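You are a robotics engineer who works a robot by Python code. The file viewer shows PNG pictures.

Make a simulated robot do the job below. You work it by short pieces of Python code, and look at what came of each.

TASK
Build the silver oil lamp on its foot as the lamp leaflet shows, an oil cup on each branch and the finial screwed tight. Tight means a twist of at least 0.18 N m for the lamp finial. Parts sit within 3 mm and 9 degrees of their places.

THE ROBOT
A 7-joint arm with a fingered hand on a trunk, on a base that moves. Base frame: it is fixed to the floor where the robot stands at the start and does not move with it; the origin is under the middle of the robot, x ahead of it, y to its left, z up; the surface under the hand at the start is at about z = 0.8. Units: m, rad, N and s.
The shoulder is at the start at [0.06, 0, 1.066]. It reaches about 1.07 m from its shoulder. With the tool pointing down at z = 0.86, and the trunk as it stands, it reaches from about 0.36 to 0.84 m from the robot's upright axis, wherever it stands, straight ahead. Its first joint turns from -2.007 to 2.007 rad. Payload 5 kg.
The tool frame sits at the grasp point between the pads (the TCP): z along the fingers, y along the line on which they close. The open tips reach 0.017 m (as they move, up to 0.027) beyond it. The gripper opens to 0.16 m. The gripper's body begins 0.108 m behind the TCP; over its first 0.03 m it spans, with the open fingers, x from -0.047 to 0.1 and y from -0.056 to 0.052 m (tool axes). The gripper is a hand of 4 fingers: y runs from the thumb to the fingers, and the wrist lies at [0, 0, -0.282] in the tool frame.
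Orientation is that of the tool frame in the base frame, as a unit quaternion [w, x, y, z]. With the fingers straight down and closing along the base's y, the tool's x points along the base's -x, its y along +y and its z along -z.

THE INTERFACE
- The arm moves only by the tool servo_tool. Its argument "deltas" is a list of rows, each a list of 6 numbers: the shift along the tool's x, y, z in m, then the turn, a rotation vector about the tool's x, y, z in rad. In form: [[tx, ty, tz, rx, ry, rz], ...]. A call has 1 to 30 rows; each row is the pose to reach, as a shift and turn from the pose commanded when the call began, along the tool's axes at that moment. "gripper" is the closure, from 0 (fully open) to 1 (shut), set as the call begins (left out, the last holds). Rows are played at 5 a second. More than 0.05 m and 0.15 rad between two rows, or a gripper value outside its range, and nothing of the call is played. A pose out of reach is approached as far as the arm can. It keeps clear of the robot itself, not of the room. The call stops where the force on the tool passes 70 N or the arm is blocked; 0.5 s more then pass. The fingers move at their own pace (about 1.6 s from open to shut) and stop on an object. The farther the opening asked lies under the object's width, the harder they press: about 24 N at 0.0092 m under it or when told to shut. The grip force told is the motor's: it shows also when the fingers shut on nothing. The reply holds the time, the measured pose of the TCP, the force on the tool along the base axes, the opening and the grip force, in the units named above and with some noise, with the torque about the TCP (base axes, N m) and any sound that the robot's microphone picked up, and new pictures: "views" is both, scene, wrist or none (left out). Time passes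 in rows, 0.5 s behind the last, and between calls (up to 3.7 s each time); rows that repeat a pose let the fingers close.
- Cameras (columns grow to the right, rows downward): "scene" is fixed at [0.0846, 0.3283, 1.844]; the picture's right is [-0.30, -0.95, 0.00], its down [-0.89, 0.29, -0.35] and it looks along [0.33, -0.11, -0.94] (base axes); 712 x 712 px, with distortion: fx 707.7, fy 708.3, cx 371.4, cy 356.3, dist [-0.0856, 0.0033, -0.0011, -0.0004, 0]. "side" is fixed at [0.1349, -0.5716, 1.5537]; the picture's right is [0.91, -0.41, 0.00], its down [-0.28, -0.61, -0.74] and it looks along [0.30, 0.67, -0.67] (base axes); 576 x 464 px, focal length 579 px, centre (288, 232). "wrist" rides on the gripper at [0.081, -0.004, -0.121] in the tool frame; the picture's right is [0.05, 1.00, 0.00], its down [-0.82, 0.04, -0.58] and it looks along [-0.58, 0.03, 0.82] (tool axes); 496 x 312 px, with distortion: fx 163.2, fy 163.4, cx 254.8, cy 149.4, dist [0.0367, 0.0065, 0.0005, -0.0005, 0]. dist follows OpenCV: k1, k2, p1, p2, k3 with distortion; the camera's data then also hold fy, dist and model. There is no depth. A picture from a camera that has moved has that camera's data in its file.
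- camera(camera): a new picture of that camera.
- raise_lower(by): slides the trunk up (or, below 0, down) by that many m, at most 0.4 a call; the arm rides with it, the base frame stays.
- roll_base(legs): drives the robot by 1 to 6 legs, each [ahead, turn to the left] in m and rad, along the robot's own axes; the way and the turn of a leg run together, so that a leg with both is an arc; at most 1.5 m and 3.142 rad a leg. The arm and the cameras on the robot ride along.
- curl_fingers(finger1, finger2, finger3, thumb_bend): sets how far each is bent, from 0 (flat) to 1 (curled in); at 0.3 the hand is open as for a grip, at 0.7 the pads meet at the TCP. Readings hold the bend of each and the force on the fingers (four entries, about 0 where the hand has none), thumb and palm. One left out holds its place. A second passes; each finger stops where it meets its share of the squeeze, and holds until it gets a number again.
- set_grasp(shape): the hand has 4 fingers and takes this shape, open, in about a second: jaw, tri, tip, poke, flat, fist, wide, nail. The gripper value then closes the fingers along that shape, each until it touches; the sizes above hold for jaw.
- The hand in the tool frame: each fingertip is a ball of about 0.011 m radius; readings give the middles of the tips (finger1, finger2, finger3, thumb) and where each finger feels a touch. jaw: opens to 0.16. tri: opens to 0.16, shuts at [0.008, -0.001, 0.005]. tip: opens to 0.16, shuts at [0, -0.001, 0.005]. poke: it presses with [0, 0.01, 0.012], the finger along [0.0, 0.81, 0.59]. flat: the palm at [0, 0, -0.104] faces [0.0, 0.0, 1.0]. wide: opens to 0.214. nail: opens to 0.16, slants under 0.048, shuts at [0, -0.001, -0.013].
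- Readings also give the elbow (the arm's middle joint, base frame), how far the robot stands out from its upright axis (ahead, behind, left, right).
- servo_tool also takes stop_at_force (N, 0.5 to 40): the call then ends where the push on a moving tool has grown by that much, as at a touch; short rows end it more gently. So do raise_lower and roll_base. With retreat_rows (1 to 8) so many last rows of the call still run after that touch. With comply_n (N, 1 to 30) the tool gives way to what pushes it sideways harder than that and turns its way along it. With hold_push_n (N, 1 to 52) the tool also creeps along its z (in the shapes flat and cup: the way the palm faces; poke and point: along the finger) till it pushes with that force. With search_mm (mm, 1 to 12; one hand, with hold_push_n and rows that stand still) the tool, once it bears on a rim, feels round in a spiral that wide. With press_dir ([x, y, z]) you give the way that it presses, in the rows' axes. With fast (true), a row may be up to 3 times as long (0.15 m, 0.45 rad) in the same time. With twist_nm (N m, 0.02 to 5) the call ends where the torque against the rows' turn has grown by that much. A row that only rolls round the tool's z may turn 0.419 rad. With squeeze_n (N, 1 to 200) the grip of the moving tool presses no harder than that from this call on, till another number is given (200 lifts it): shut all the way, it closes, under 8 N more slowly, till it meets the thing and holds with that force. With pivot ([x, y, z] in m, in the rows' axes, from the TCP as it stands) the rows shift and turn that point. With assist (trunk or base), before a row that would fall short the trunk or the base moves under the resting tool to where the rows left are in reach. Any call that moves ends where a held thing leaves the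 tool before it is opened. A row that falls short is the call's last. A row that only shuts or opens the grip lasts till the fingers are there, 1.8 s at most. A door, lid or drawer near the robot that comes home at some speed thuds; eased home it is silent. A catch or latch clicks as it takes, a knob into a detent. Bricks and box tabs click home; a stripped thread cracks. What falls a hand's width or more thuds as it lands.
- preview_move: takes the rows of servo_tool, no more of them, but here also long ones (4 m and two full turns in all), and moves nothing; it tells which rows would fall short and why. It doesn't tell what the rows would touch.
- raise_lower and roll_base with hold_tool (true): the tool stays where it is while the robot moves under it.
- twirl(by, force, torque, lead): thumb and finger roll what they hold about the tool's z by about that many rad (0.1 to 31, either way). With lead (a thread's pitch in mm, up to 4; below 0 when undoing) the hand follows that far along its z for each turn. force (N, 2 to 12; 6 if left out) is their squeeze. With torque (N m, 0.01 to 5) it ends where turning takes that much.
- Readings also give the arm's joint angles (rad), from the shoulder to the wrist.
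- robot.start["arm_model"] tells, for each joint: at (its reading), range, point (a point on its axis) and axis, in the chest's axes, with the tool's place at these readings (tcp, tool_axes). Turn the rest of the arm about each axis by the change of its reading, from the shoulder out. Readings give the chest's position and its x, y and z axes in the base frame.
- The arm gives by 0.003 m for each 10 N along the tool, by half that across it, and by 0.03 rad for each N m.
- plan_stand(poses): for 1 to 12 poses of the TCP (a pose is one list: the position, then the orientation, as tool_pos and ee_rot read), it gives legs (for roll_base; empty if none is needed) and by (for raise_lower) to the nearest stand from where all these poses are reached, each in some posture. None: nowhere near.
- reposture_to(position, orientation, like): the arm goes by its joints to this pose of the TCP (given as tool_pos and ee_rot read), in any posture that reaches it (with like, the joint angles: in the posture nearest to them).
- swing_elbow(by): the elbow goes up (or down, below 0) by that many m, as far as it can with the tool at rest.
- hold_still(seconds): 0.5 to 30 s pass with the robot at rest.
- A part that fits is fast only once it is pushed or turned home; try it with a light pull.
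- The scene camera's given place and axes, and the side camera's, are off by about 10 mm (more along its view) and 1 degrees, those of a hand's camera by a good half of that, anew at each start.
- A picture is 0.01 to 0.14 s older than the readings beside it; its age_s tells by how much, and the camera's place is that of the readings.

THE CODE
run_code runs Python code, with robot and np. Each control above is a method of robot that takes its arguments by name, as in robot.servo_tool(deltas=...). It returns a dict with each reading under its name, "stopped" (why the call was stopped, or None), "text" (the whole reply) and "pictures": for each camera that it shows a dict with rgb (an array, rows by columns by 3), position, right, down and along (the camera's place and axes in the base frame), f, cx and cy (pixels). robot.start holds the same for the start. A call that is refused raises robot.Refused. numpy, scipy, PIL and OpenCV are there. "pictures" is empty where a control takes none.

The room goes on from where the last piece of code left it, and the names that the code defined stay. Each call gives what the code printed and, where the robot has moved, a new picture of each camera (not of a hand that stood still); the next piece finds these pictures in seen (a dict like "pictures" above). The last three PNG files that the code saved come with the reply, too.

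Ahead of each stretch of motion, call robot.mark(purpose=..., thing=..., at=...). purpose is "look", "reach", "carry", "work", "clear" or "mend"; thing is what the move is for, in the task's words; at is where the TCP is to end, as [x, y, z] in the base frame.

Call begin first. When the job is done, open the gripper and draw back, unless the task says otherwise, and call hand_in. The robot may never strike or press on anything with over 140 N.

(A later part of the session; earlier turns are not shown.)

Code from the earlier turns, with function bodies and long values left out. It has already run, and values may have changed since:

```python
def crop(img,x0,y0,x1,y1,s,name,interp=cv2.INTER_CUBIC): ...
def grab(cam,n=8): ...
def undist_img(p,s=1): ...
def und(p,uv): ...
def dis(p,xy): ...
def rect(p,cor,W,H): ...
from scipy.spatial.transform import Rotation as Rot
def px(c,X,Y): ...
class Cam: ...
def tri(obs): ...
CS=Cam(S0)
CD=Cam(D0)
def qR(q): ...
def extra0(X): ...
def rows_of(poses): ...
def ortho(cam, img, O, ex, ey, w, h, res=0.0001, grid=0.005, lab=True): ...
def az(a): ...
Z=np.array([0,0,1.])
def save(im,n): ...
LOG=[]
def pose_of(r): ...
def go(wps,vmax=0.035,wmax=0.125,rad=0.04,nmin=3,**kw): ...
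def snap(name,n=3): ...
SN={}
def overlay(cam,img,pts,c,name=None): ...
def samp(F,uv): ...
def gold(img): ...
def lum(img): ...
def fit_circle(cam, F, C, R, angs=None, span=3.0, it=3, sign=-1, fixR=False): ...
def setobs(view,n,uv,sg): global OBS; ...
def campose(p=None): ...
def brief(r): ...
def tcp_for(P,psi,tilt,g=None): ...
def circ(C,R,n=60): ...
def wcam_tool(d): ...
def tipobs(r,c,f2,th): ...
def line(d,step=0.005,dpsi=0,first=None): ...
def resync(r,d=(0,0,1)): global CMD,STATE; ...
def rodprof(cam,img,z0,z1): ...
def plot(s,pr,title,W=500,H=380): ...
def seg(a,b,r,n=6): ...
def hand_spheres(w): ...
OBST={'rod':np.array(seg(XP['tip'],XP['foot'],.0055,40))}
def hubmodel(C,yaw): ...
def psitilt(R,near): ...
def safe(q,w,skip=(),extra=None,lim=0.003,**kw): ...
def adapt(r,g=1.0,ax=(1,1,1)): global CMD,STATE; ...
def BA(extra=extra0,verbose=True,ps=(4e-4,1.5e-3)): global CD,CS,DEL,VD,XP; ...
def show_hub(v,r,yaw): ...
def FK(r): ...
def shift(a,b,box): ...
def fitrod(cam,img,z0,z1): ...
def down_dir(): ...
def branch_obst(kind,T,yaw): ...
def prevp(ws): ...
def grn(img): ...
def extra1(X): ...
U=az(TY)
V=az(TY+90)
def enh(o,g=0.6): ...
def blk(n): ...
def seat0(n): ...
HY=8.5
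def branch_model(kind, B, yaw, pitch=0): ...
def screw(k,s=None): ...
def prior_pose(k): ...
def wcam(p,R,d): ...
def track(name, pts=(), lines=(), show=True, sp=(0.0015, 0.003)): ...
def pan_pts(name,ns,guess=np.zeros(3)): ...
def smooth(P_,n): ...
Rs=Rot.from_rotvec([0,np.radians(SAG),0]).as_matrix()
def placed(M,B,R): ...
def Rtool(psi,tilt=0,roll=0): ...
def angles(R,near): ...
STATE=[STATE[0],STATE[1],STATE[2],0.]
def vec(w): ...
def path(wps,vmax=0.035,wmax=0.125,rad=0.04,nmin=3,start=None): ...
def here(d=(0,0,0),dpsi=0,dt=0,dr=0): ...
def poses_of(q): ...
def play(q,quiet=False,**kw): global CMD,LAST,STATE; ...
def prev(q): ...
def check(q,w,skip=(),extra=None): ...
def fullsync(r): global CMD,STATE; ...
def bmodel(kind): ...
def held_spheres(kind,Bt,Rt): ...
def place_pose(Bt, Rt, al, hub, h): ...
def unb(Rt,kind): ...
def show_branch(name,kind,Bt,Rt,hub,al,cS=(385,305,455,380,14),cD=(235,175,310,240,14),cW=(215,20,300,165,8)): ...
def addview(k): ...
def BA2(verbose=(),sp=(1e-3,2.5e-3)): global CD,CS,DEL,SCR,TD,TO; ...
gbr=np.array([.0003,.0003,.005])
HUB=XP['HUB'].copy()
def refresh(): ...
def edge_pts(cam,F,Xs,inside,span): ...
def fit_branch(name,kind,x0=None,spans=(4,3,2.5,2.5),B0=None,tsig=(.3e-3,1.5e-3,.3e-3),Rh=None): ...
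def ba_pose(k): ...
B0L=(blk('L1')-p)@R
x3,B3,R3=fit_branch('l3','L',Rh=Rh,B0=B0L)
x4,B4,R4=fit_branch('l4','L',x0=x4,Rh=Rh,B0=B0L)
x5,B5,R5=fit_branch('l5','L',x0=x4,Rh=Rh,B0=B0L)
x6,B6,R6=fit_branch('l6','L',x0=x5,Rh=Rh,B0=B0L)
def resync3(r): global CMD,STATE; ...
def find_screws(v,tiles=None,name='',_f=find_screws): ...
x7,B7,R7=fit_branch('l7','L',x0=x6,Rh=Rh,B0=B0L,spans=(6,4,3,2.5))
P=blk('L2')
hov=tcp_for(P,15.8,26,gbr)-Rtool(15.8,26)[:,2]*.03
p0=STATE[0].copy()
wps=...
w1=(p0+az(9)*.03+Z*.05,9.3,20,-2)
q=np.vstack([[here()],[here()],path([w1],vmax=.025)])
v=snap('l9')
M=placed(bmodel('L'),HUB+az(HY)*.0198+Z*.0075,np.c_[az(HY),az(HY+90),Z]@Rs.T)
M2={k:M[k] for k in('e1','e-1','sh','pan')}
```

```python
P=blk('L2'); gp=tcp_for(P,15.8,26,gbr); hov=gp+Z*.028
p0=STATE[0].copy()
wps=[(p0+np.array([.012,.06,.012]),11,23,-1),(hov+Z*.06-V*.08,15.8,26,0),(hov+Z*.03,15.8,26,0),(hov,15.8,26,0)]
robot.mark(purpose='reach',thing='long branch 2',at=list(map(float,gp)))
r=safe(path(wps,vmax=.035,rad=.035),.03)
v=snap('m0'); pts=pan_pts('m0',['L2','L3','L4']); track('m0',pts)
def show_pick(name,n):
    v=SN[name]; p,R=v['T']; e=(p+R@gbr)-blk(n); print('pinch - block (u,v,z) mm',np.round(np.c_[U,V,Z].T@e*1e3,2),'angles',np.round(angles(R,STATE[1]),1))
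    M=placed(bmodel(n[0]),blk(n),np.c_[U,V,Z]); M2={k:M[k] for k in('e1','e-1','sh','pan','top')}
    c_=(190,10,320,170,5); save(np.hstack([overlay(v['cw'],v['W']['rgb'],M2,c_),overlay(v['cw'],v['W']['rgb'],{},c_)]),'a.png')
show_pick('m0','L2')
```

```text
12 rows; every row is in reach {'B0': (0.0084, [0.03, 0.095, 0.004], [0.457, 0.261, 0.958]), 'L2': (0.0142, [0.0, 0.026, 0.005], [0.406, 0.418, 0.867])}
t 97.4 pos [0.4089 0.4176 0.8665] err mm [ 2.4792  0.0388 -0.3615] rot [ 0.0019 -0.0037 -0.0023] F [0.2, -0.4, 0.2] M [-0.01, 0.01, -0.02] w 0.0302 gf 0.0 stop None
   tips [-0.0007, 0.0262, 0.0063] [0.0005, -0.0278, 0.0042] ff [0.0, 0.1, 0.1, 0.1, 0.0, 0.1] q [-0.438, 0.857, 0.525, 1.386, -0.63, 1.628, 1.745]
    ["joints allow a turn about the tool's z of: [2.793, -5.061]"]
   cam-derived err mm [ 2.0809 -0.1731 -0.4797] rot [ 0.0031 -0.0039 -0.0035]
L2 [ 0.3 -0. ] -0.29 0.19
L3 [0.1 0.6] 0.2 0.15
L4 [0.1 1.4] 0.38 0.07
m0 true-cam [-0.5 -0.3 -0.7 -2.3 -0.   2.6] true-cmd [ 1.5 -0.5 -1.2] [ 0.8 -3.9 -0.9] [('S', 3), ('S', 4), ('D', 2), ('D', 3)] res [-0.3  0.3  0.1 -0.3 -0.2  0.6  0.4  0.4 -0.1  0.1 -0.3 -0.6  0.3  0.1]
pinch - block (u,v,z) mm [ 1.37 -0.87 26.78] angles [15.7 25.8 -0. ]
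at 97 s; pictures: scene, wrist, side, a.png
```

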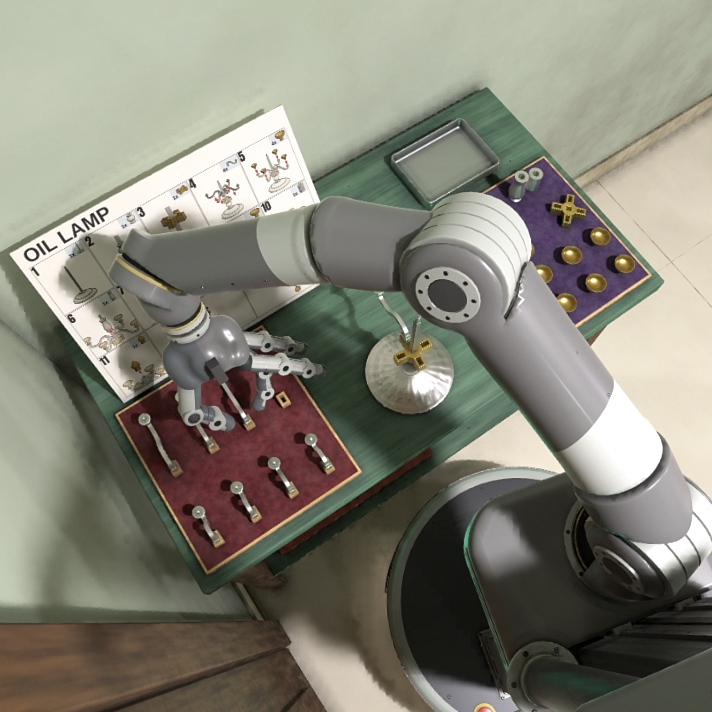

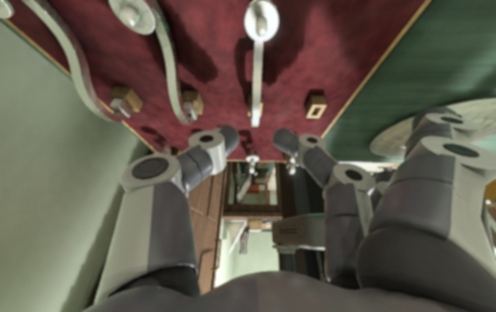

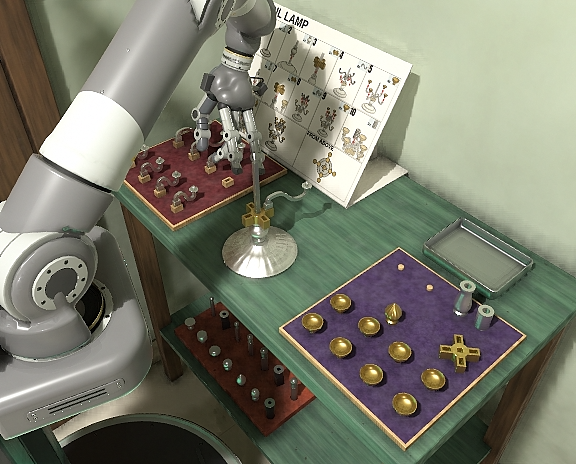

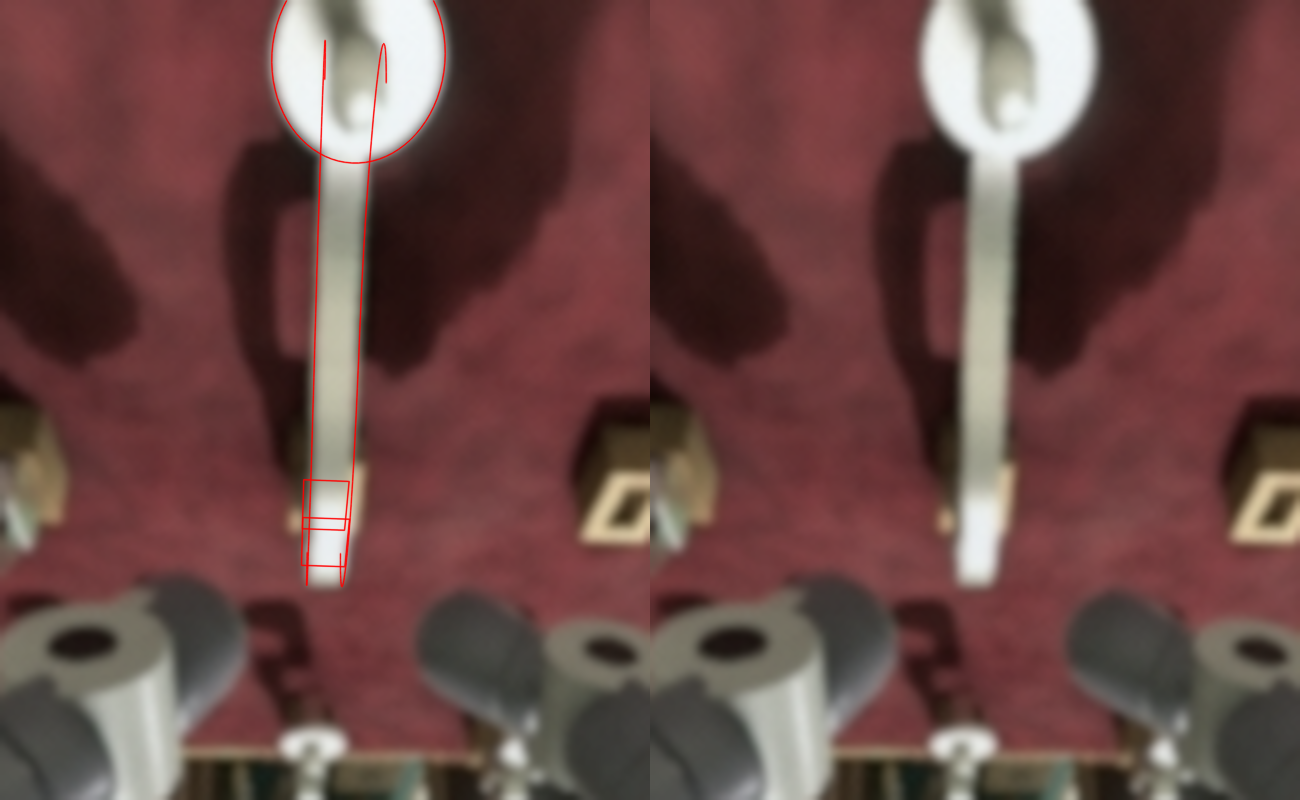

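```python
q=path([here(-Z*.0265-U*.0008+V*.0006)],vmax=.014)
r=safe(q,.03,lim=.001)
v=snap('m1'); pts=pan_pts('m1',['L2','L3']); track('m1',pts); show_pick('m1','L2')
```

```text
Traceback (most recent call last):
  File "code70", line 1, in <module>
    q=path([here(-Z*.0265-U*.0008+V*.0006)],vmax=.014)
  File "code56", line 17, in path
    pts+=list(np.linspace(pts[-1],Q[-1],20)[1:]); pts=np.array(pts)
              ~~~~~~~~~~~^^^^^^^^^^^^^^^^^^
ValueError: operands could not be broadcast together with shapes (4,) (6,)
at 97 s; pictures: none, as the robot has not moved
```

```python
def W(d=(0,0,0),dpsi=0,dt=0,dr=0):
    h=here(d,dpsi,dt,dr); return (h[:3],*h[3:])
q=path([W(-Z*.0265-U*.0008+V*.0006)],vmax=.014)
r=safe(q,.03,lim=.001)
v=snap('m1'); pts=pan_pts('m1',['L2','L3']); track('m1',pts); show_pick('m1','L2')
```

```text
5 rows; every row is in reach {'L2': (0.0081, [0.0, 0.026, 0.005], [0.405, 0.418, 0.84]), 'L3': (0.0027, [0.0, -0.046, -0.025], [0.405, 0.418, 0.84])}
t 98.8 pos [0.4058 0.4182 0.84  ] err mm [ 0.3123  0.2793 -0.3615] rot [ 0.0019 -0.0037 -0.0023] F [-0.1, -0.9, -0.3] M [-0.01, 0.04, 0.01] w 0.0302 gf 0.0 stop None
   tips [-0.0007, 0.0262, 0.0063] [0.0005, -0.0278, 0.0042] ff [0.0, 0.0, 0.0, 0.0, 0.1, 0.0] q [-0.445, 0.892, 0.513, 1.396, -0.616, 1.573, 1.766]
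    ["joints allow a turn about the tool's z of: [2.967, -5.061]"]
   cam-derived err mm [ 1.059  -1.4133 -1.1506] rot [ 0.0034 -0.0035 -0.0043]
L2 [-0.2 -0.9] -0.68 0.31
L3 [-0.3 -1. ] -0.09 0.36
m1 true-cam [0.4 0.9 0.4 0.4 0.2 0.2] true-cmd [ 1.5 -0.5 -0.7] [ 3.8 -3.4 -4.1] [('S', 3), ('S', 4), ('D', 2), ('D', 3)] res [ 0.   0.3 -0.2 -0.3 -0.3 -0.3  0.3  0.6 -0.1 -0.1]
pinch - block (u,v,z) mm [ 0.51 -0.27  0.74] angles [15.6 25.8  0.2]
at 99 s; pictures: scene, wrist, side, a.png
```

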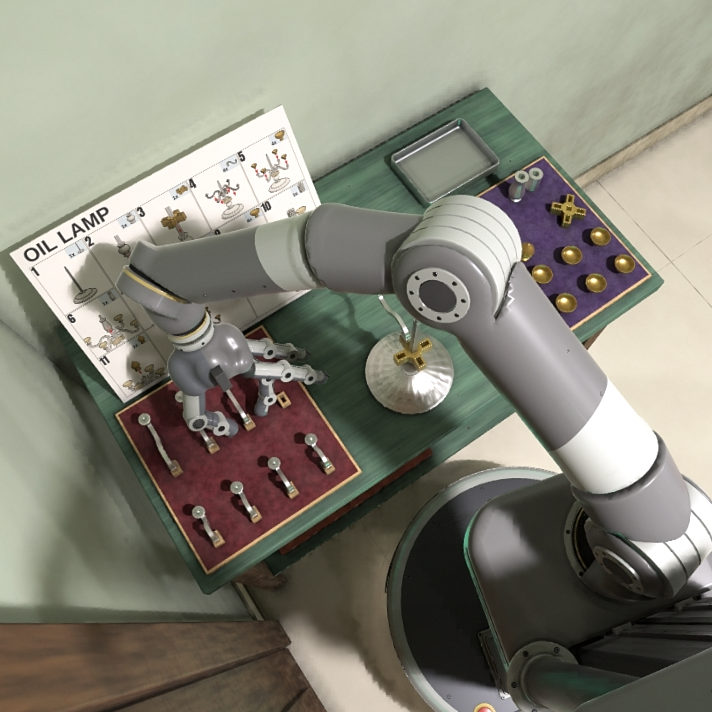

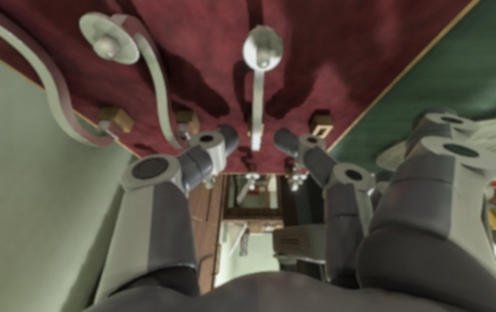

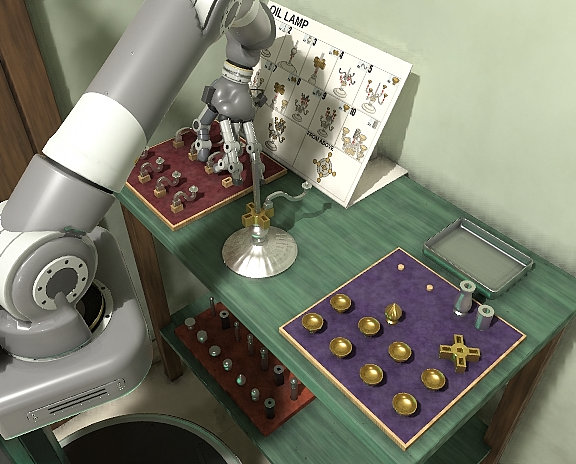

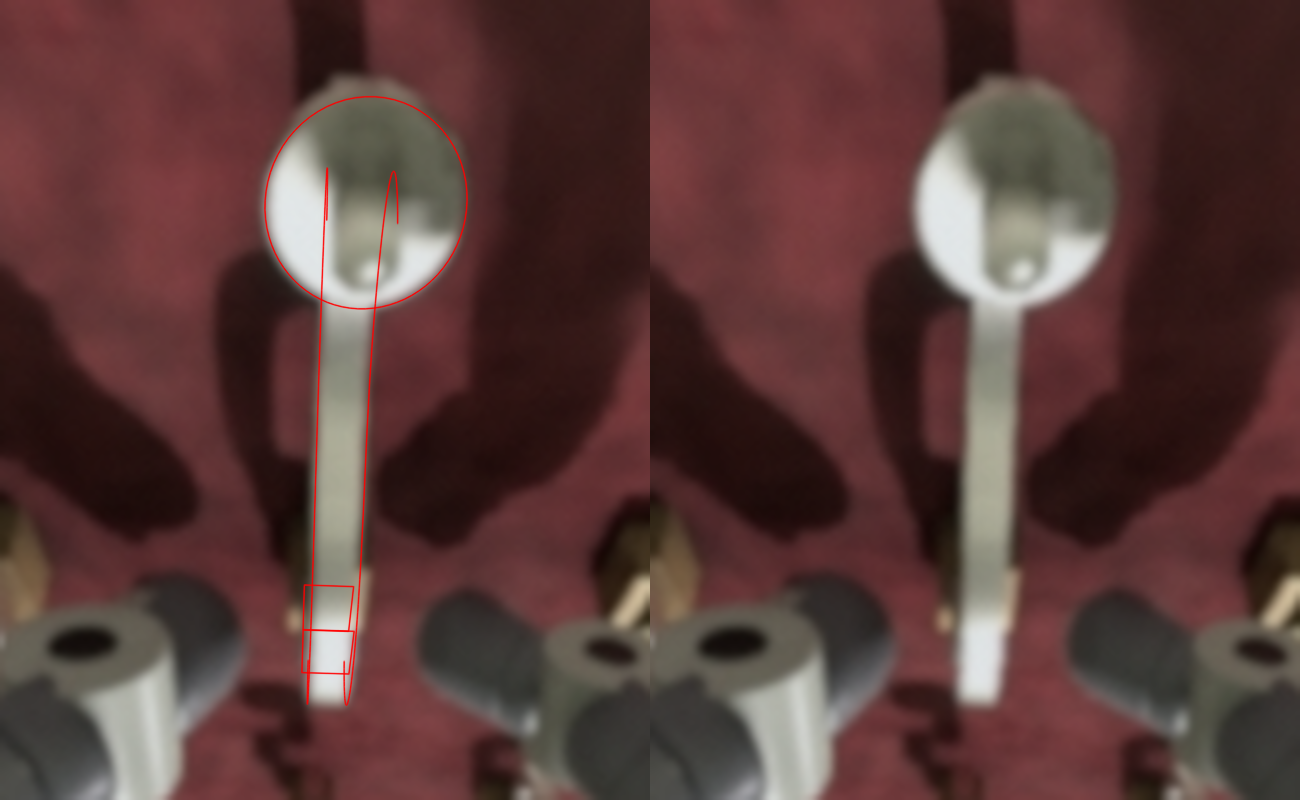

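```python
r=play([here()]*7,gripper=1,squeeze_n=24)
print(r['touch'],r['finger_forces'] if 'finger_forces' in r else list(r.keys()))
v=snap('m2'); track('m2',pan_pts('m2',['L3']))
def in_holder(name,n):
    p,R=SN[name]['T']; return R.T@(blk(n)-p),R.T@np.c_[U,V,Z]
B0,Rh=in_holder('m2','L2'); print(B0,in_holder('m1','L2')[0])
x_,Bt,Rt=fit_branch('m2','L',None,B0=B0,Rh=Rh)
```

```text
t 101.4 pos [0.4069 0.4179 0.8392] err mm [ 1.4123 -0.0207 -1.1615] rot [ 0.0019 -0.0037 -0.0023] F [-0.1, -0.5, 0.0] M [-0.03, -0.04, 0.07] w 0.0042 gf 24.5 stop None
   tips [0.0004, 0.0115, 0.0067] [0.0003, -0.0134, 0.0027] ff [0.0, 21.8, 0.0, 0.0, 21.4, 0.0] q [-0.445, 0.892, 0.513, 1.398, -0.616, 1.571, 1.766]
    ['mean force: [-0.33, -0.35, 0.02]', 'touch: [-, [0.0004, 0.0045, 0.0061], -, [0.0003, -0.0048, 0.004]]', "joints allow a turn about the tool's z of: [2.967, -5.061]"]
   cam-derived err mm [ 0.7205 -1.5745 -1.6687] rot [ 0.0027 -0.0039 -0.0034]
[None, [0.0004, 0.0045, 0.0061], None, [0.0003, -0.0048, 0.004]] ['stopped', 'text', 'time', 'tool_pos', 'ee_rot', 'contact_force', 'mean force', 'moment', 'grip_width', 'gripper_force', 'shape', 'bend', 'finger forces', 'fingertips', 'touch', 'joint angles', 'elbow', "joints allow a turn about the tool's z of", 'trunk travel left (down, up)', 'robot x, y, heading', 'stands out', 'chest position', 'chest axes', 'pictures', 'cp']
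L3 [-0.1 -1.1] -0.1 0.38
m2 true-cam [ 0.4  1.   0.5 -0.4 -0.   0.4] true-cmd [ 1.1 -0.6 -1.2] [ 2.4 -3.9 -3. ] [('S', 3), ('S', 4), ('D', 2), ('D', 3)] res [-0.   0.8  0.1 -0.5 -0.3  0.2  0.6 -0.3]
[0.0003 0.0001 0.0053] [0.0002 0.     0.0059]
m2 shift mm [-0.06  0.03  0.1 ] roll,pitch,yaw deg [ 1.73  1.22 -0.43] bias [0.1  0.64] cost 26.0
at 101 s; pictures: scene, wrist, side
```

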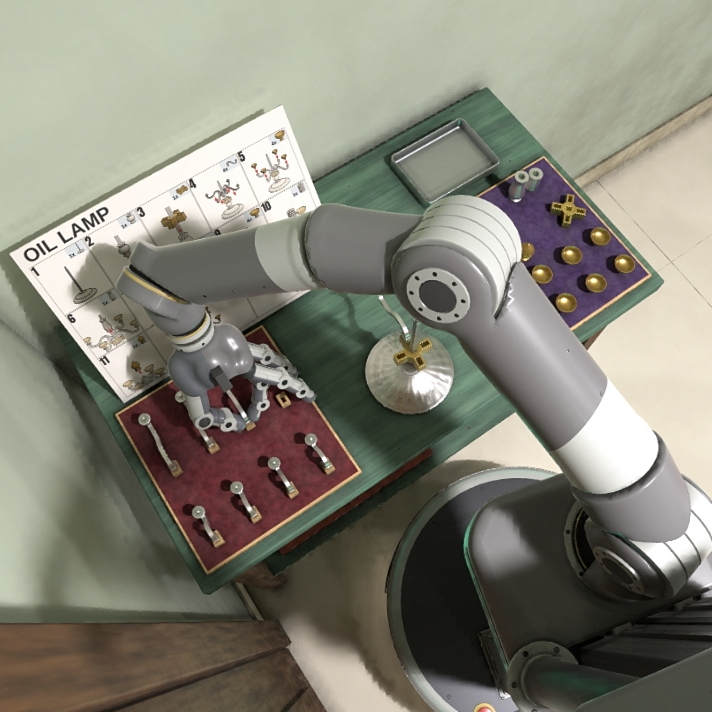

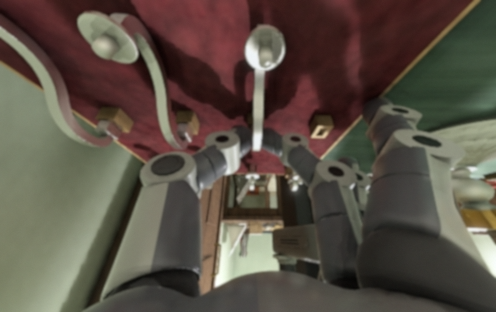

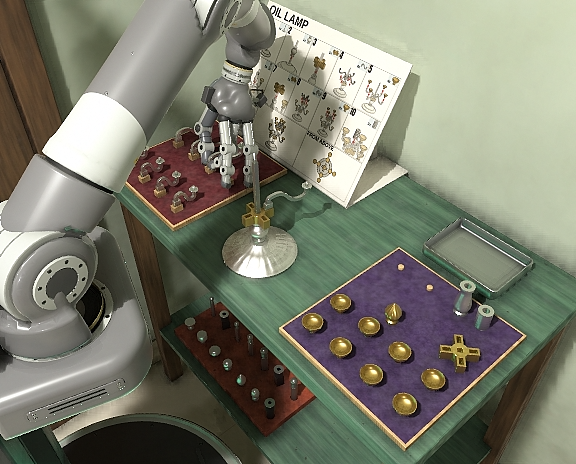

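```python
for r_ in LOG:
    print(round(r_['time'],1),r_['shape'],r_['bend'],r_['fingertips'][0],r_['fingertips'][2],r_['grip_width'],r_['finger forces'][0],r_['finger forces'][2])
```

```text
3.2 tip [0.01, 0.55, 0.01, 0.53] [0.0305, 0.1252, -0.015] [-0.0299, 0.1249, -0.0148] 0.0632 0.0 0.0
5.6 tip [0.07, 0.58, 0.07, 0.57] [0.0304, 0.1175, -0.0074] [-0.0299, 0.117, -0.0083] 0.0507 0.0 0.1
6.9 tip [0.07, 0.64, 0.07, 0.62] [0.0301, 0.1173, -0.0088] [-0.0299, 0.117, -0.0083] 0.029 0.0 0.1
10.8 tip [0.22, 0.64, 0.27, 0.62] [0.0304, 0.1014, 0.0022] [-0.0305, 0.0949, 0.0042] 0.0283 0.0 0.0
13.0 tip [0.22, 0.64, 0.27, 0.62] [0.0304, 0.1014, 0.0022] [-0.0305, 0.0949, 0.0042] 0.0283 0.0 0.0
18.9 tip [0.27, 0.64, 0.27, 0.62] [0.0302, 0.0953, 0.0043] [-0.0305, 0.0949, 0.0042] 0.0282 0.0 0.1
20.7 tip [0.27, 0.64, 0.27, 0.63] [0.0302, 0.0953, 0.0043] [-0.0305, 0.0949, 0.0042] 0.0281 0.0 0.0
24.2 tip [0.01, 0.58, 0.02, 0.58] [0.0303, 0.1255, -0.015] [-0.0302, 0.1254, -0.0156] 0.0474 0.0 0.1
25.8 tip [0.01, 0.58, 0.02, 0.58] [0.0303, 0.1255, -0.015] [-0.0302, 0.1254, -0.0156] 0.0474 0.0 0.0
29.7 tip [0.01, 0.58, 0.02, 0.58] [0.0303, 0.1255, -0.015] [-0.0302, 0.1254, -0.0156] 0.0475 0.0 0.0
31.9 tip [0.01, 0.58, 0.02, 0.58] [0.0303, 0.1255, -0.015] [-0.0302, 0.1254, -0.0156] 0.0475 0.0 0.1
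33.4 tip [0.06, 0.66, 0.06, 0.63] [0.0293, 0.1199, -0.0092] [-0.0305, 0.1186, -0.0106] 0.0236 0.0 0.0
35.2 tip [0.27, 0.66, 0.27, 0.63] [0.0302, 0.0956, 0.0041] [-0.0294, 0.0955, 0.0048] 0.0228 0.0 0.0
38.7 tip [0.27, 0.66, 0.27, 0.63] [0.0302, 0.0956, 0.0041] [-0.0294, 0.0955, 0.0048] 0.0228 0.1 0.0
40.4 tip [0.27, 0.66, 0.27, 0.63] [0.0302, 0.0956, 0.0041] [-0.0294, 0.0955, 0.0048] 0.0228 0.1 0.1
41.8 tip [0.27, 0.66, 0.27, 0.63] [0.0302, 0.0956, 0.0041] [-0.0294, 0.0955, 0.0048] 0.0228 0.0 0.1
43.3 tip [0.27, 0.66, 0.27, 0.63] [0.0302, 0.0956, 0.0041] [-0.0294, 0.0955, 0.0048] 0.023 0.0 0.0
44.2 tip [0.27, 0.66, 0.27, 0.63] [0.0302, 0.0956, 0.0041] [-0.0294, 0.0955, 0.0048] 0.0231 0.0 0.0
45.3 tip [0.27, 0.66, 0.27, 0.63] [0.0302, 0.0956, 0.0041] [-0.0294, 0.0955, 0.0048] 0.0231 0.0 0.1
47.6 tip [0.27, 0.66, 0.27, 0.63] [0.0302, 0.0956, 0.0041] [-0.0294, 0.0955, 0.0048] 0.0219 0.0 0.0
50.4 tip [0.27, 0.66, 0.27, 0.63] [0.0302, 0.0956, 0.0041] [-0.0294, 0.0955, 0.0048] 0.0218 0.0 0.1
53.0 tip [0.27, 0.66, 0.27, 0.63] [0.0302, 0.0956, 0.0041] [-0.0294, 0.0955, 0.0048] 0.0216 0.1 0.0
54.6 tip [0.27, 0.66, 0.27, 0.63] [0.0302, 0.0956, 0.0041] [-0.0294, 0.0955, 0.0048] 0.0216 0.0 0.0
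57.6 tip [0.02, 0.6, 0.01, 0.6] [0.0301, 0.1237, -0.015] [-0.0302, 0.1238, -0.0145] 0.0402 0.0 0.0
59.7 tip [0.02, 0.6, 0.01, 0.6] [0.0301, 0.1237, -0.015] [-0.0302, 0.1238, -0.0145] 0.0402 0.0 0.1
63.1 tip [0.01, 0.63, 0.01, 0.62] [0.0302, 0.1245, -0.015] [-0.0302, 0.1238, -0.0145] 0.03 0.1 0.0
64.9 tip [0.01, 0.63, 0.01, 0.62] [0.0302, 0.1245, -0.015] [-0.0302, 0.1238, -0.0145] 0.03 0.0 0.0
66.2 tip [0.01, 0.69, 0.01, 0.68] [0.0302, 0.1245, -0.015] [-0.0302, 0.1238, -0.0145] 0.0029 0.0 0.0
68.8 tip [0.28, 0.7, 0.19, 0.68] [0.0299, 0.0942, 0.0038] [-0.0302, 0.1017, 0.0018] 0.0049 0.0 0.0
71.7 tip [0.28, 0.7, 0.19, 0.68] [0.0299, 0.0942, 0.0038] [-0.0302, 0.1017, 0.0018] 0.0049 0.0 0.0
73.4 tip [0.28, 0.7, 0.19, 0.68] [0.0299, 0.0942, 0.0038] [-0.0302, 0.1017, 0.0018] 0.004 0.0 0.1
91.8 tip [0.28, 0.7, 0.19, 0.69] [0.0299, 0.0942, 0.0038] [-0.0302, 0.1017, 0.0018] 0.0034 0.0 0.0
94.5 tip [0.02, 0.62, 0.08, 0.62] [0.0301, 0.1233, -0.0143] [-0.0297, 0.1164, -0.0067] 0.0303 0.1 0.1
97.4 tip [0.02, 0.62, 0.02, 0.62] [0.0301, 0.1233, -0.0143] [-0.0299, 0.1242, -0.0146] 0.0302 0.0 0.1
98.8 tip [0.02, 0.62, 0.02, 0.62] [0.0301, 0.1233, -0.0143] [-0.0299, 0.1242, -0.0146] 0.0302 0.0 0.0
101.4 tip [0.26, 0.7, 0.26, 0.68] [0.0299, 0.096, 0.0047] [-0.0304, 0.0952, 0.0046] 0.0042 0.0 0.0
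at 101 s; pictures: none, as the robot has not moved
```

```python
Bt=(B0+in_holder('m1','L2')[0])/2; B0=Bt.copy()
Rt=unb(Rh@Rot.from_rotvec(x5[3:]).as_matrix(),'L')
HY=9.0
al=HY-90
pp=place_pose(Bt,Rt,al,HUB,.007); print(pp)
OBST.pop('L2',None)
ex=held_spheres('L',Bt,Rt)
p0=STATE[0].copy(); C=np.array([HUB[0],HUB[1],0])
lift=[here(Z*.006),here(Z*.016)]
st=(p0+Z*.016,*STATE[1:])
wps=[(p0+Z*.06,15.8,26,0),(C+az(62)*.15+Z*.965,5,24,0),(C+az(5)*.075+Z*.985,-20,22,-1),(C+az(-55)*.075+Z*.975,-60,20,-2),(pp[0]+az(al)*.012+Z*.03,*pp[1:]),pp]
q=np.vstack([lift,path(wps,vmax=.03,rad=.04,start=st)])
print(len(q),prev(q),check(q,.008,extra=ex))
```

```text
(array([0.4117, 0.1312, 0.9301]), np.float64(-80.51883935197539), np.float64(17.06355057655482), np.float64(-3.127035794866506))
25 every row is in reach {'L3': (0.0139, [0.0, -0.036, -0.025], [0.405, 0.418, 0.846]), 'B0': (0.0048, [0.0, -0.018, 0.005], [0.412, 0.131, 0.93]), 'rod': (0.0069, [-0.0, -0.0, 0.01], [0.412, 0.131, 0.93]), 'hub': (0.0051, [0.006, -0.001, 0.021], [0.412, 0.131, 0.93])}
at 101 s; pictures: scene, wrist, side
```

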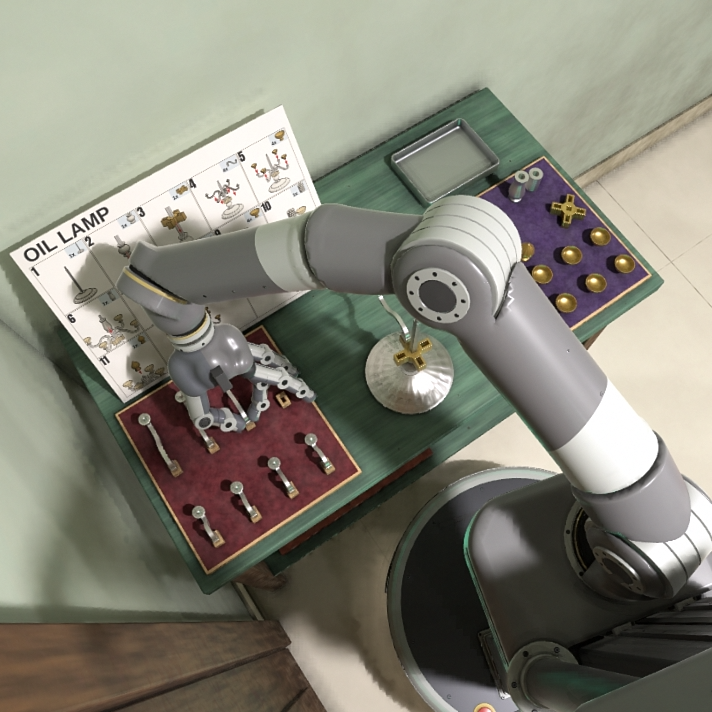

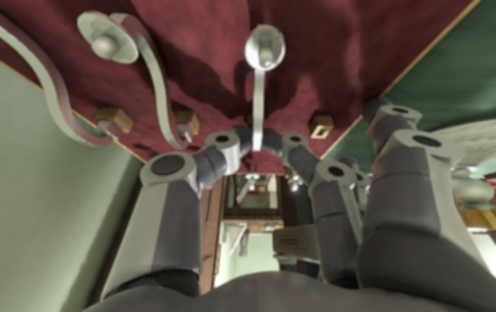

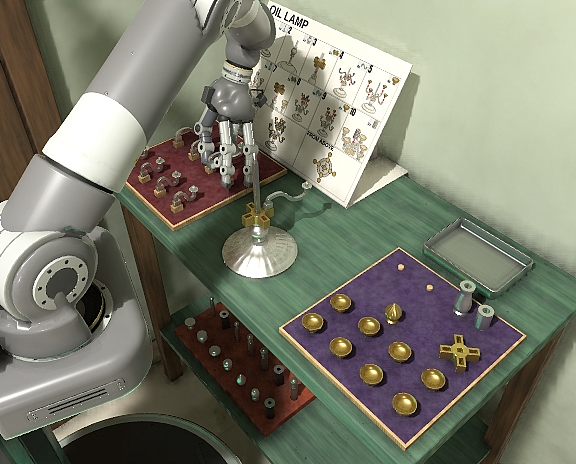

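```python
robot.mark(purpose='carry',thing='long branch 2',at=list(map(float,pp[0]-Z*.019)))
r=safe(q,.008,extra=ex)
v=snap('m3'); track('m3')
x_,Bt,Rt=fit_branch('m3','L',x5,B0=B0,Rh=Rh); Rt=unb(Rt,'L')
show_branch('m3','L',Bt,Rt,HUB,al)
```

```text
25 rows; every row is in reach {'L3': (0.0139, [0.0, -0.036, -0.025], [0.405, 0.418, 0.846]), 'B0': (0.0048, [0.0, -0.018, 0.005], [0.412, 0.131, 0.93]), 'rod': (0.0069, [-0.0, -0.0, 0.01], [0.412, 0.131, 0.93]), 'hub': (0.0051, [0.006, -0.001, 0.021], [0.412, 0.131, 0.93])}
t 106.9 pos [0.4107 0.1313 0.93  ] err mm [-0.9561  0.0742 -0.1051] rot [-0.0026  0.0002  0.0032] F [0.5, -0.5, -1.0] M [0.02, 0.02, -0.01] w 0.0043 gf 24.2 stop None
   tips [0.0004, 0.0115, 0.0067] [0.0003, -0.0134, 0.0027] ff [0.0, 22.3, 0.0, 0.0, 22.2, 0.1] q [0.087, 0.098, 0.234, 2.257, 0.079, 1.031, 2.615]
    ['touch: [-, [-0.0003, 0.0038, 0.0065], -, [-0.0005, -0.0052, 0.0044]]', "joints allow a turn about the tool's z of: [0.349, -6.283]"]
   cam-derived err mm [-0.5004 -1.1384 -0.0656] rot [-0.0026 -0.0039 -0.0001]
m3 true-cam [ 1.1  0.3  0.1 -0.   0.9  0.5] true-cmd [ 0.6 -0.8 -0. ] [-2.6 -3.   0.3] [('S', 2), ('S', 3), ('D', 0), ('D', 1)] res [ 0.1 -0.  -0.1 -0.3 -0.2 -0.4 -0.3  0.6]
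m3 shift mm [ 0.27 -0.16 -0.03] roll,pitch,yaw deg [ 4.07  8.01 -1.53] bias [-0.17  0.2 ] cost 15.5
tenon - socket (out,left,up) mm [0.84 0.42 7.  ] rot deg [ 0.4  1.1 -0.1]
at 107 s; pictures: scene, wrist, side, a.png, b.png, c.png
```

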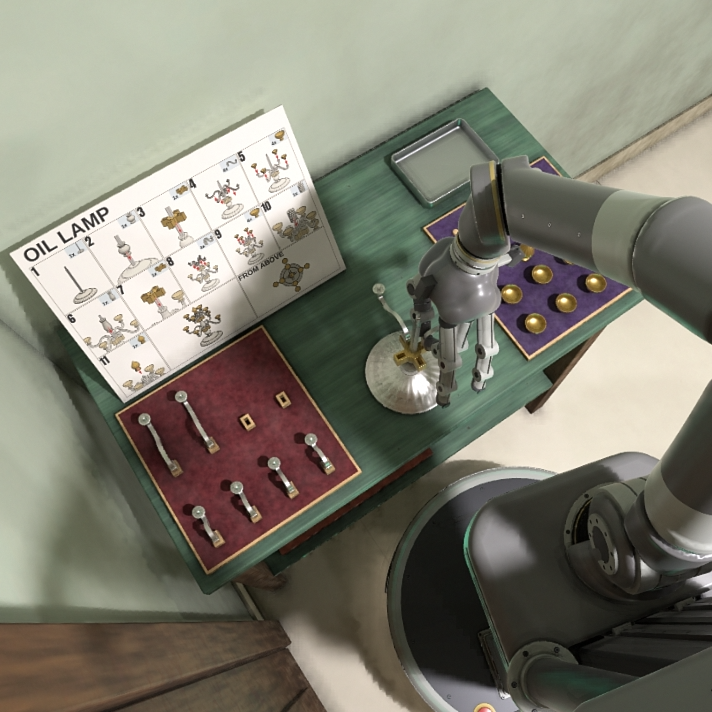

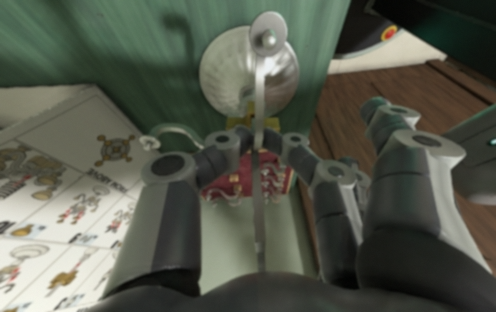

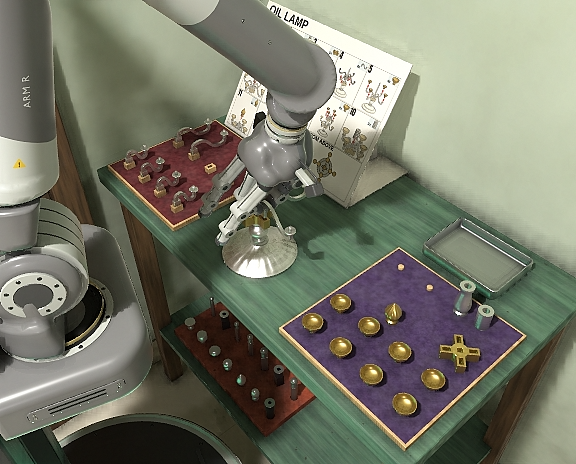

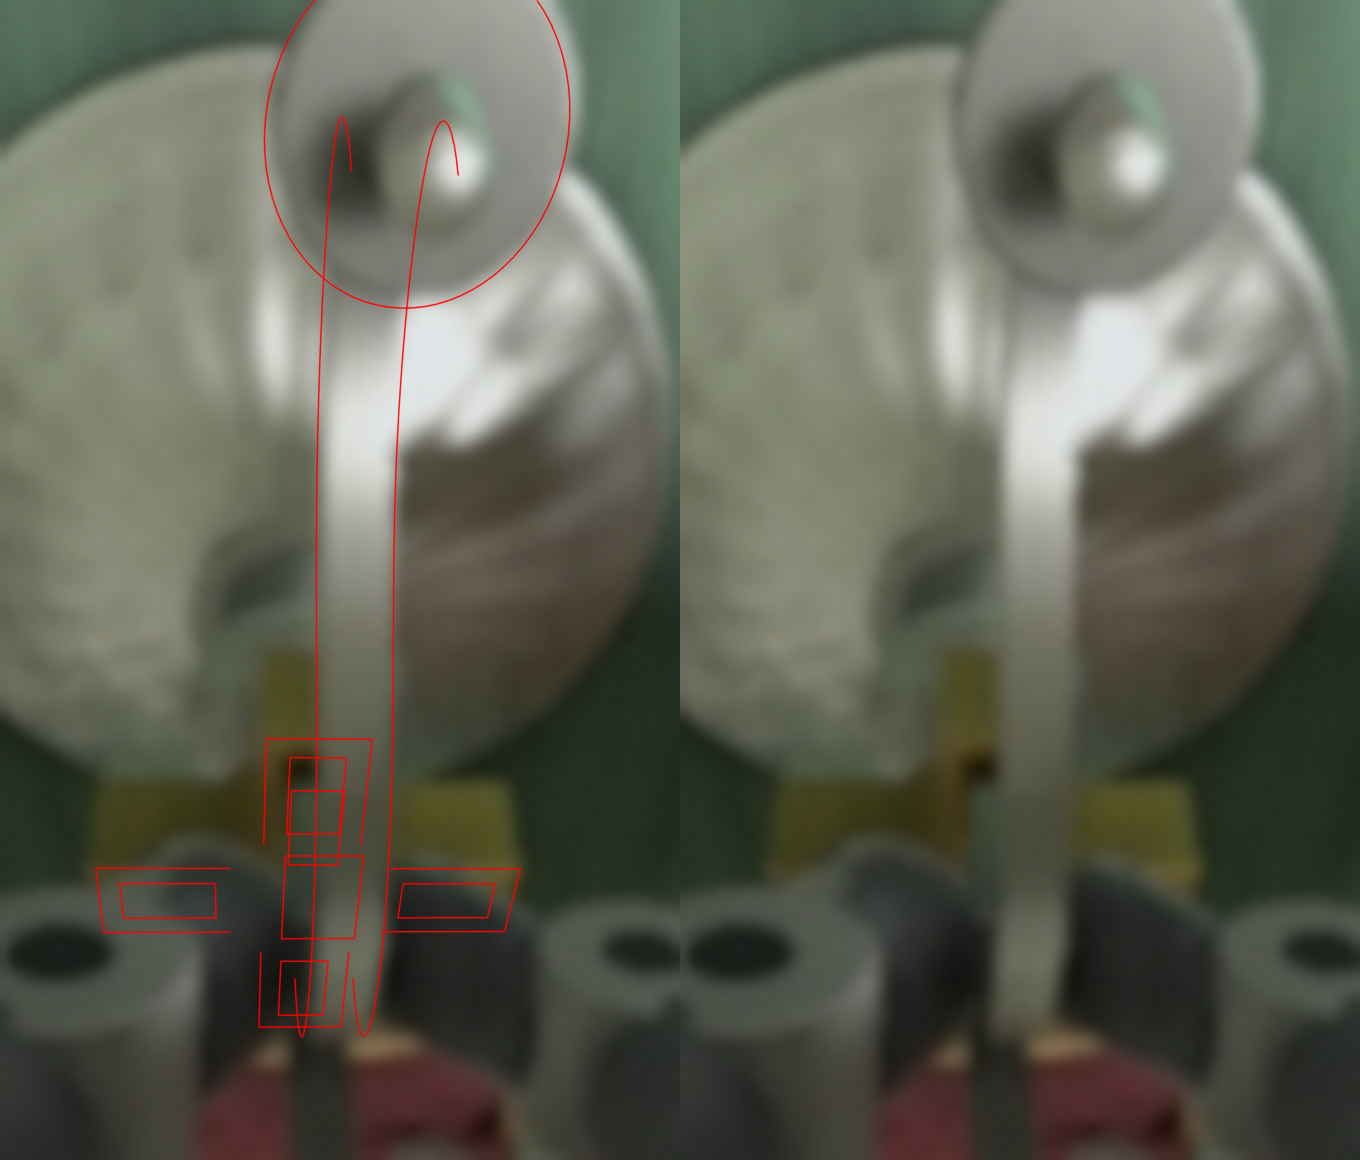

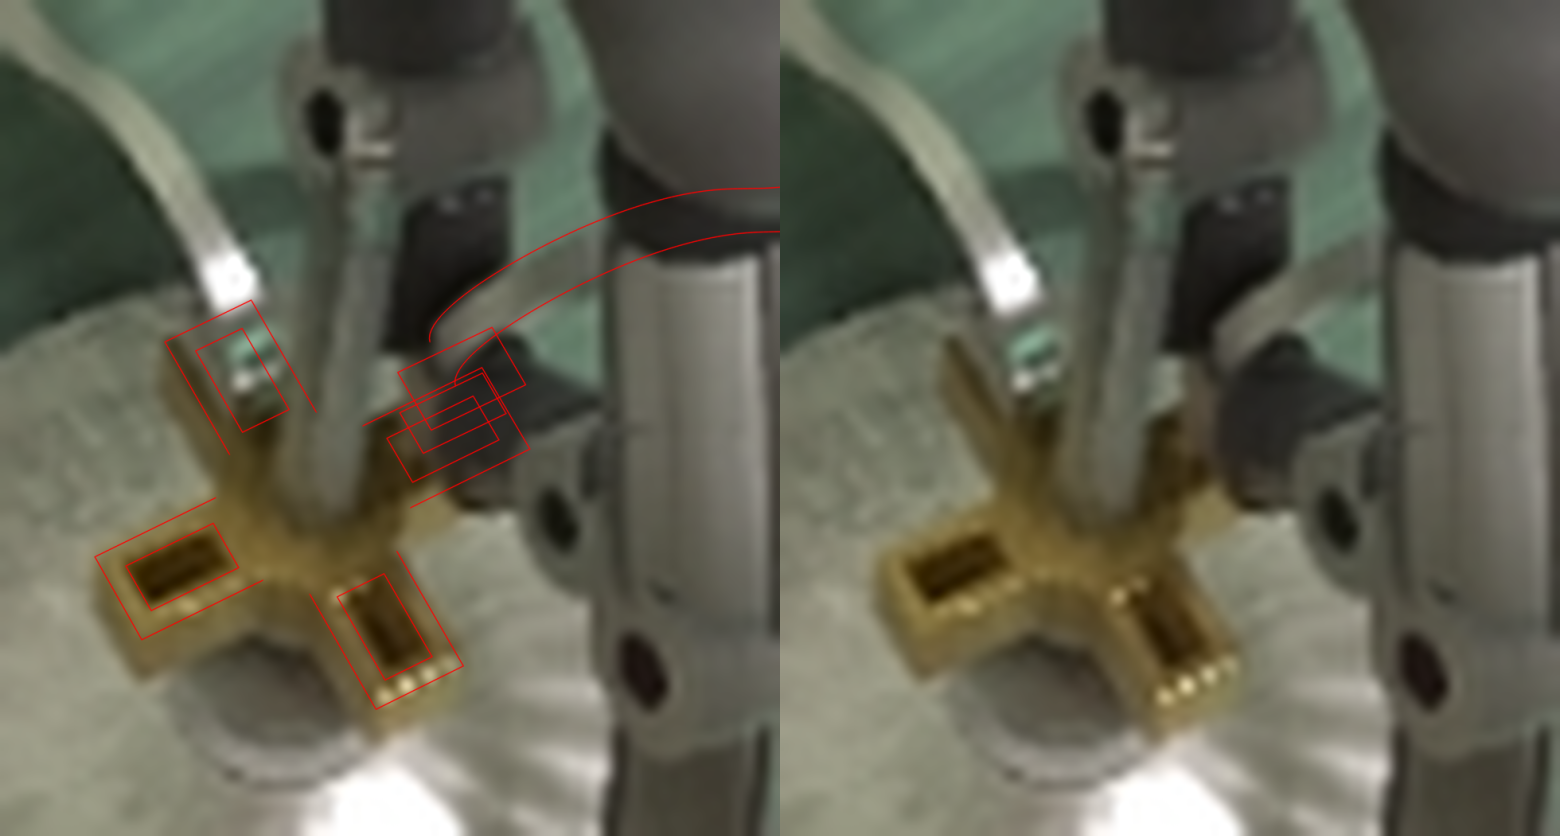

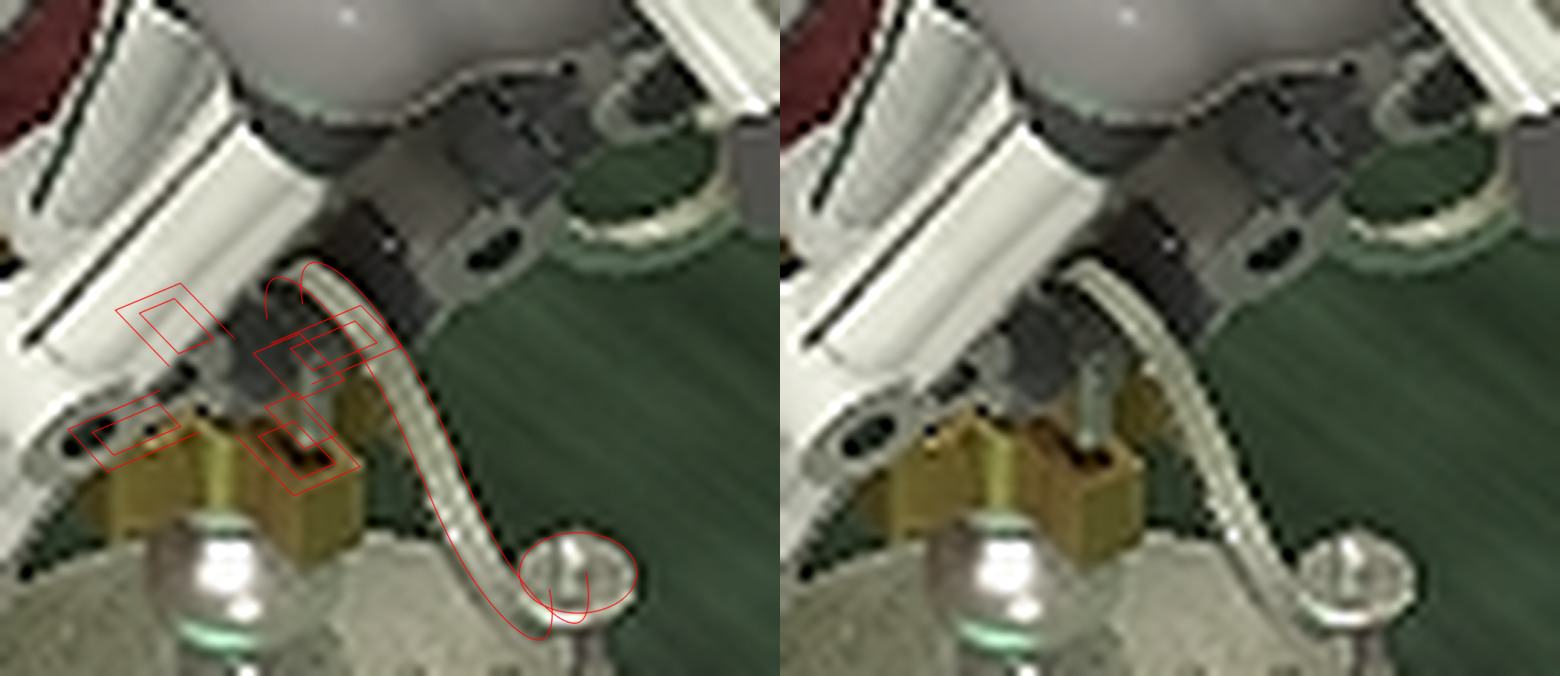

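```python
corr=-az(al)*.0006-az(al+90)*.0003
q=line(-Z*.0205,step=.0035,first=corr)
print(check(q,.008,extra=None))
r=play(q,stop_at_force=3.5)
if r['stopped']: resync(r)
v=snap('m4'); track('m4')
x_,Bt,Rt=fit_branch('m4','L',x_,B0=B0,Rh=Rh); Rt=unb(Rt,'L')
show_branch('m4','L',Bt,Rt,HUB,al)
```

```text
{'rod': (0.0055, [-0.032, 0.0, -0.122], [0.411, 0.132, 0.91]), 'hub': (0.0014, [0.0, 0.014, 0.005], [0.411, 0.132, 0.91]), 'B0': (0.0009, [0.0, -0.018, 0.005], [0.411, 0.132, 0.91])}
t 108.8 pos [0.4111 0.1312 0.9115] err mm [-0.1659 -0.5715  1.8949] rot [-0.0026  0.0002  0.0032] F [0.3, -1.2, 1.3] M [0.0, 0.04, 0.02] w 0.0045 gf 24.0 stop stopped in row 6: the force on the tool changed by as much as was asked; the commanded pose now lies on the row's line, as far along as the tool got
   tips [0.0004, 0.0115, 0.0067] [0.0003, -0.0134, 0.0027] ff [0.0, 24.3, 0.0, 0.0, 23.4, 0.0] q [0.082, 0.136, 0.232, 2.271, 0.101, 0.972, 2.618]
    ['touch: [-, [0.0004, 0.0038, 0.0056], -, [0.0004, -0.0047, 0.0038]]', "joints allow a turn about the tool's z of: [0.349, -6.283]", "stopped in row 6: the force on the tool changed by as much as was asked; the commanded pose now lies on the row's line, as far along as the tool got"]
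   cam-derived err mm [ 0.9548 -1.1924  2.0146] rot [-0.0013 -0.0024  0.0008]
m4 true-cam [ 0.7  0.3  0.6 -0.5  0.5  0.8] true-cmd [ 1.6 -0.9  0.6] [-1.8 -1.9  1.6] [('S', 2), ('S', 3), ('D', 0), ('D', 1)] res [ 0.3  0.3 -0.4 -0.7 -0.2  0.3 -0.4  0.1]
m4 shift mm [ 0.18 -0.5  -0.04] roll,pitch,yaw deg [ 3.05  8.05 -1.27] bias [0.02 0.14] cost 29.6
tenon - socket (out,left,up) mm [  0.3    0.42 -10.89] rot deg [-0.7  1.2  0.1]
at 109 s; pictures: scene, wrist, side, a.png, b.png, c.png
```

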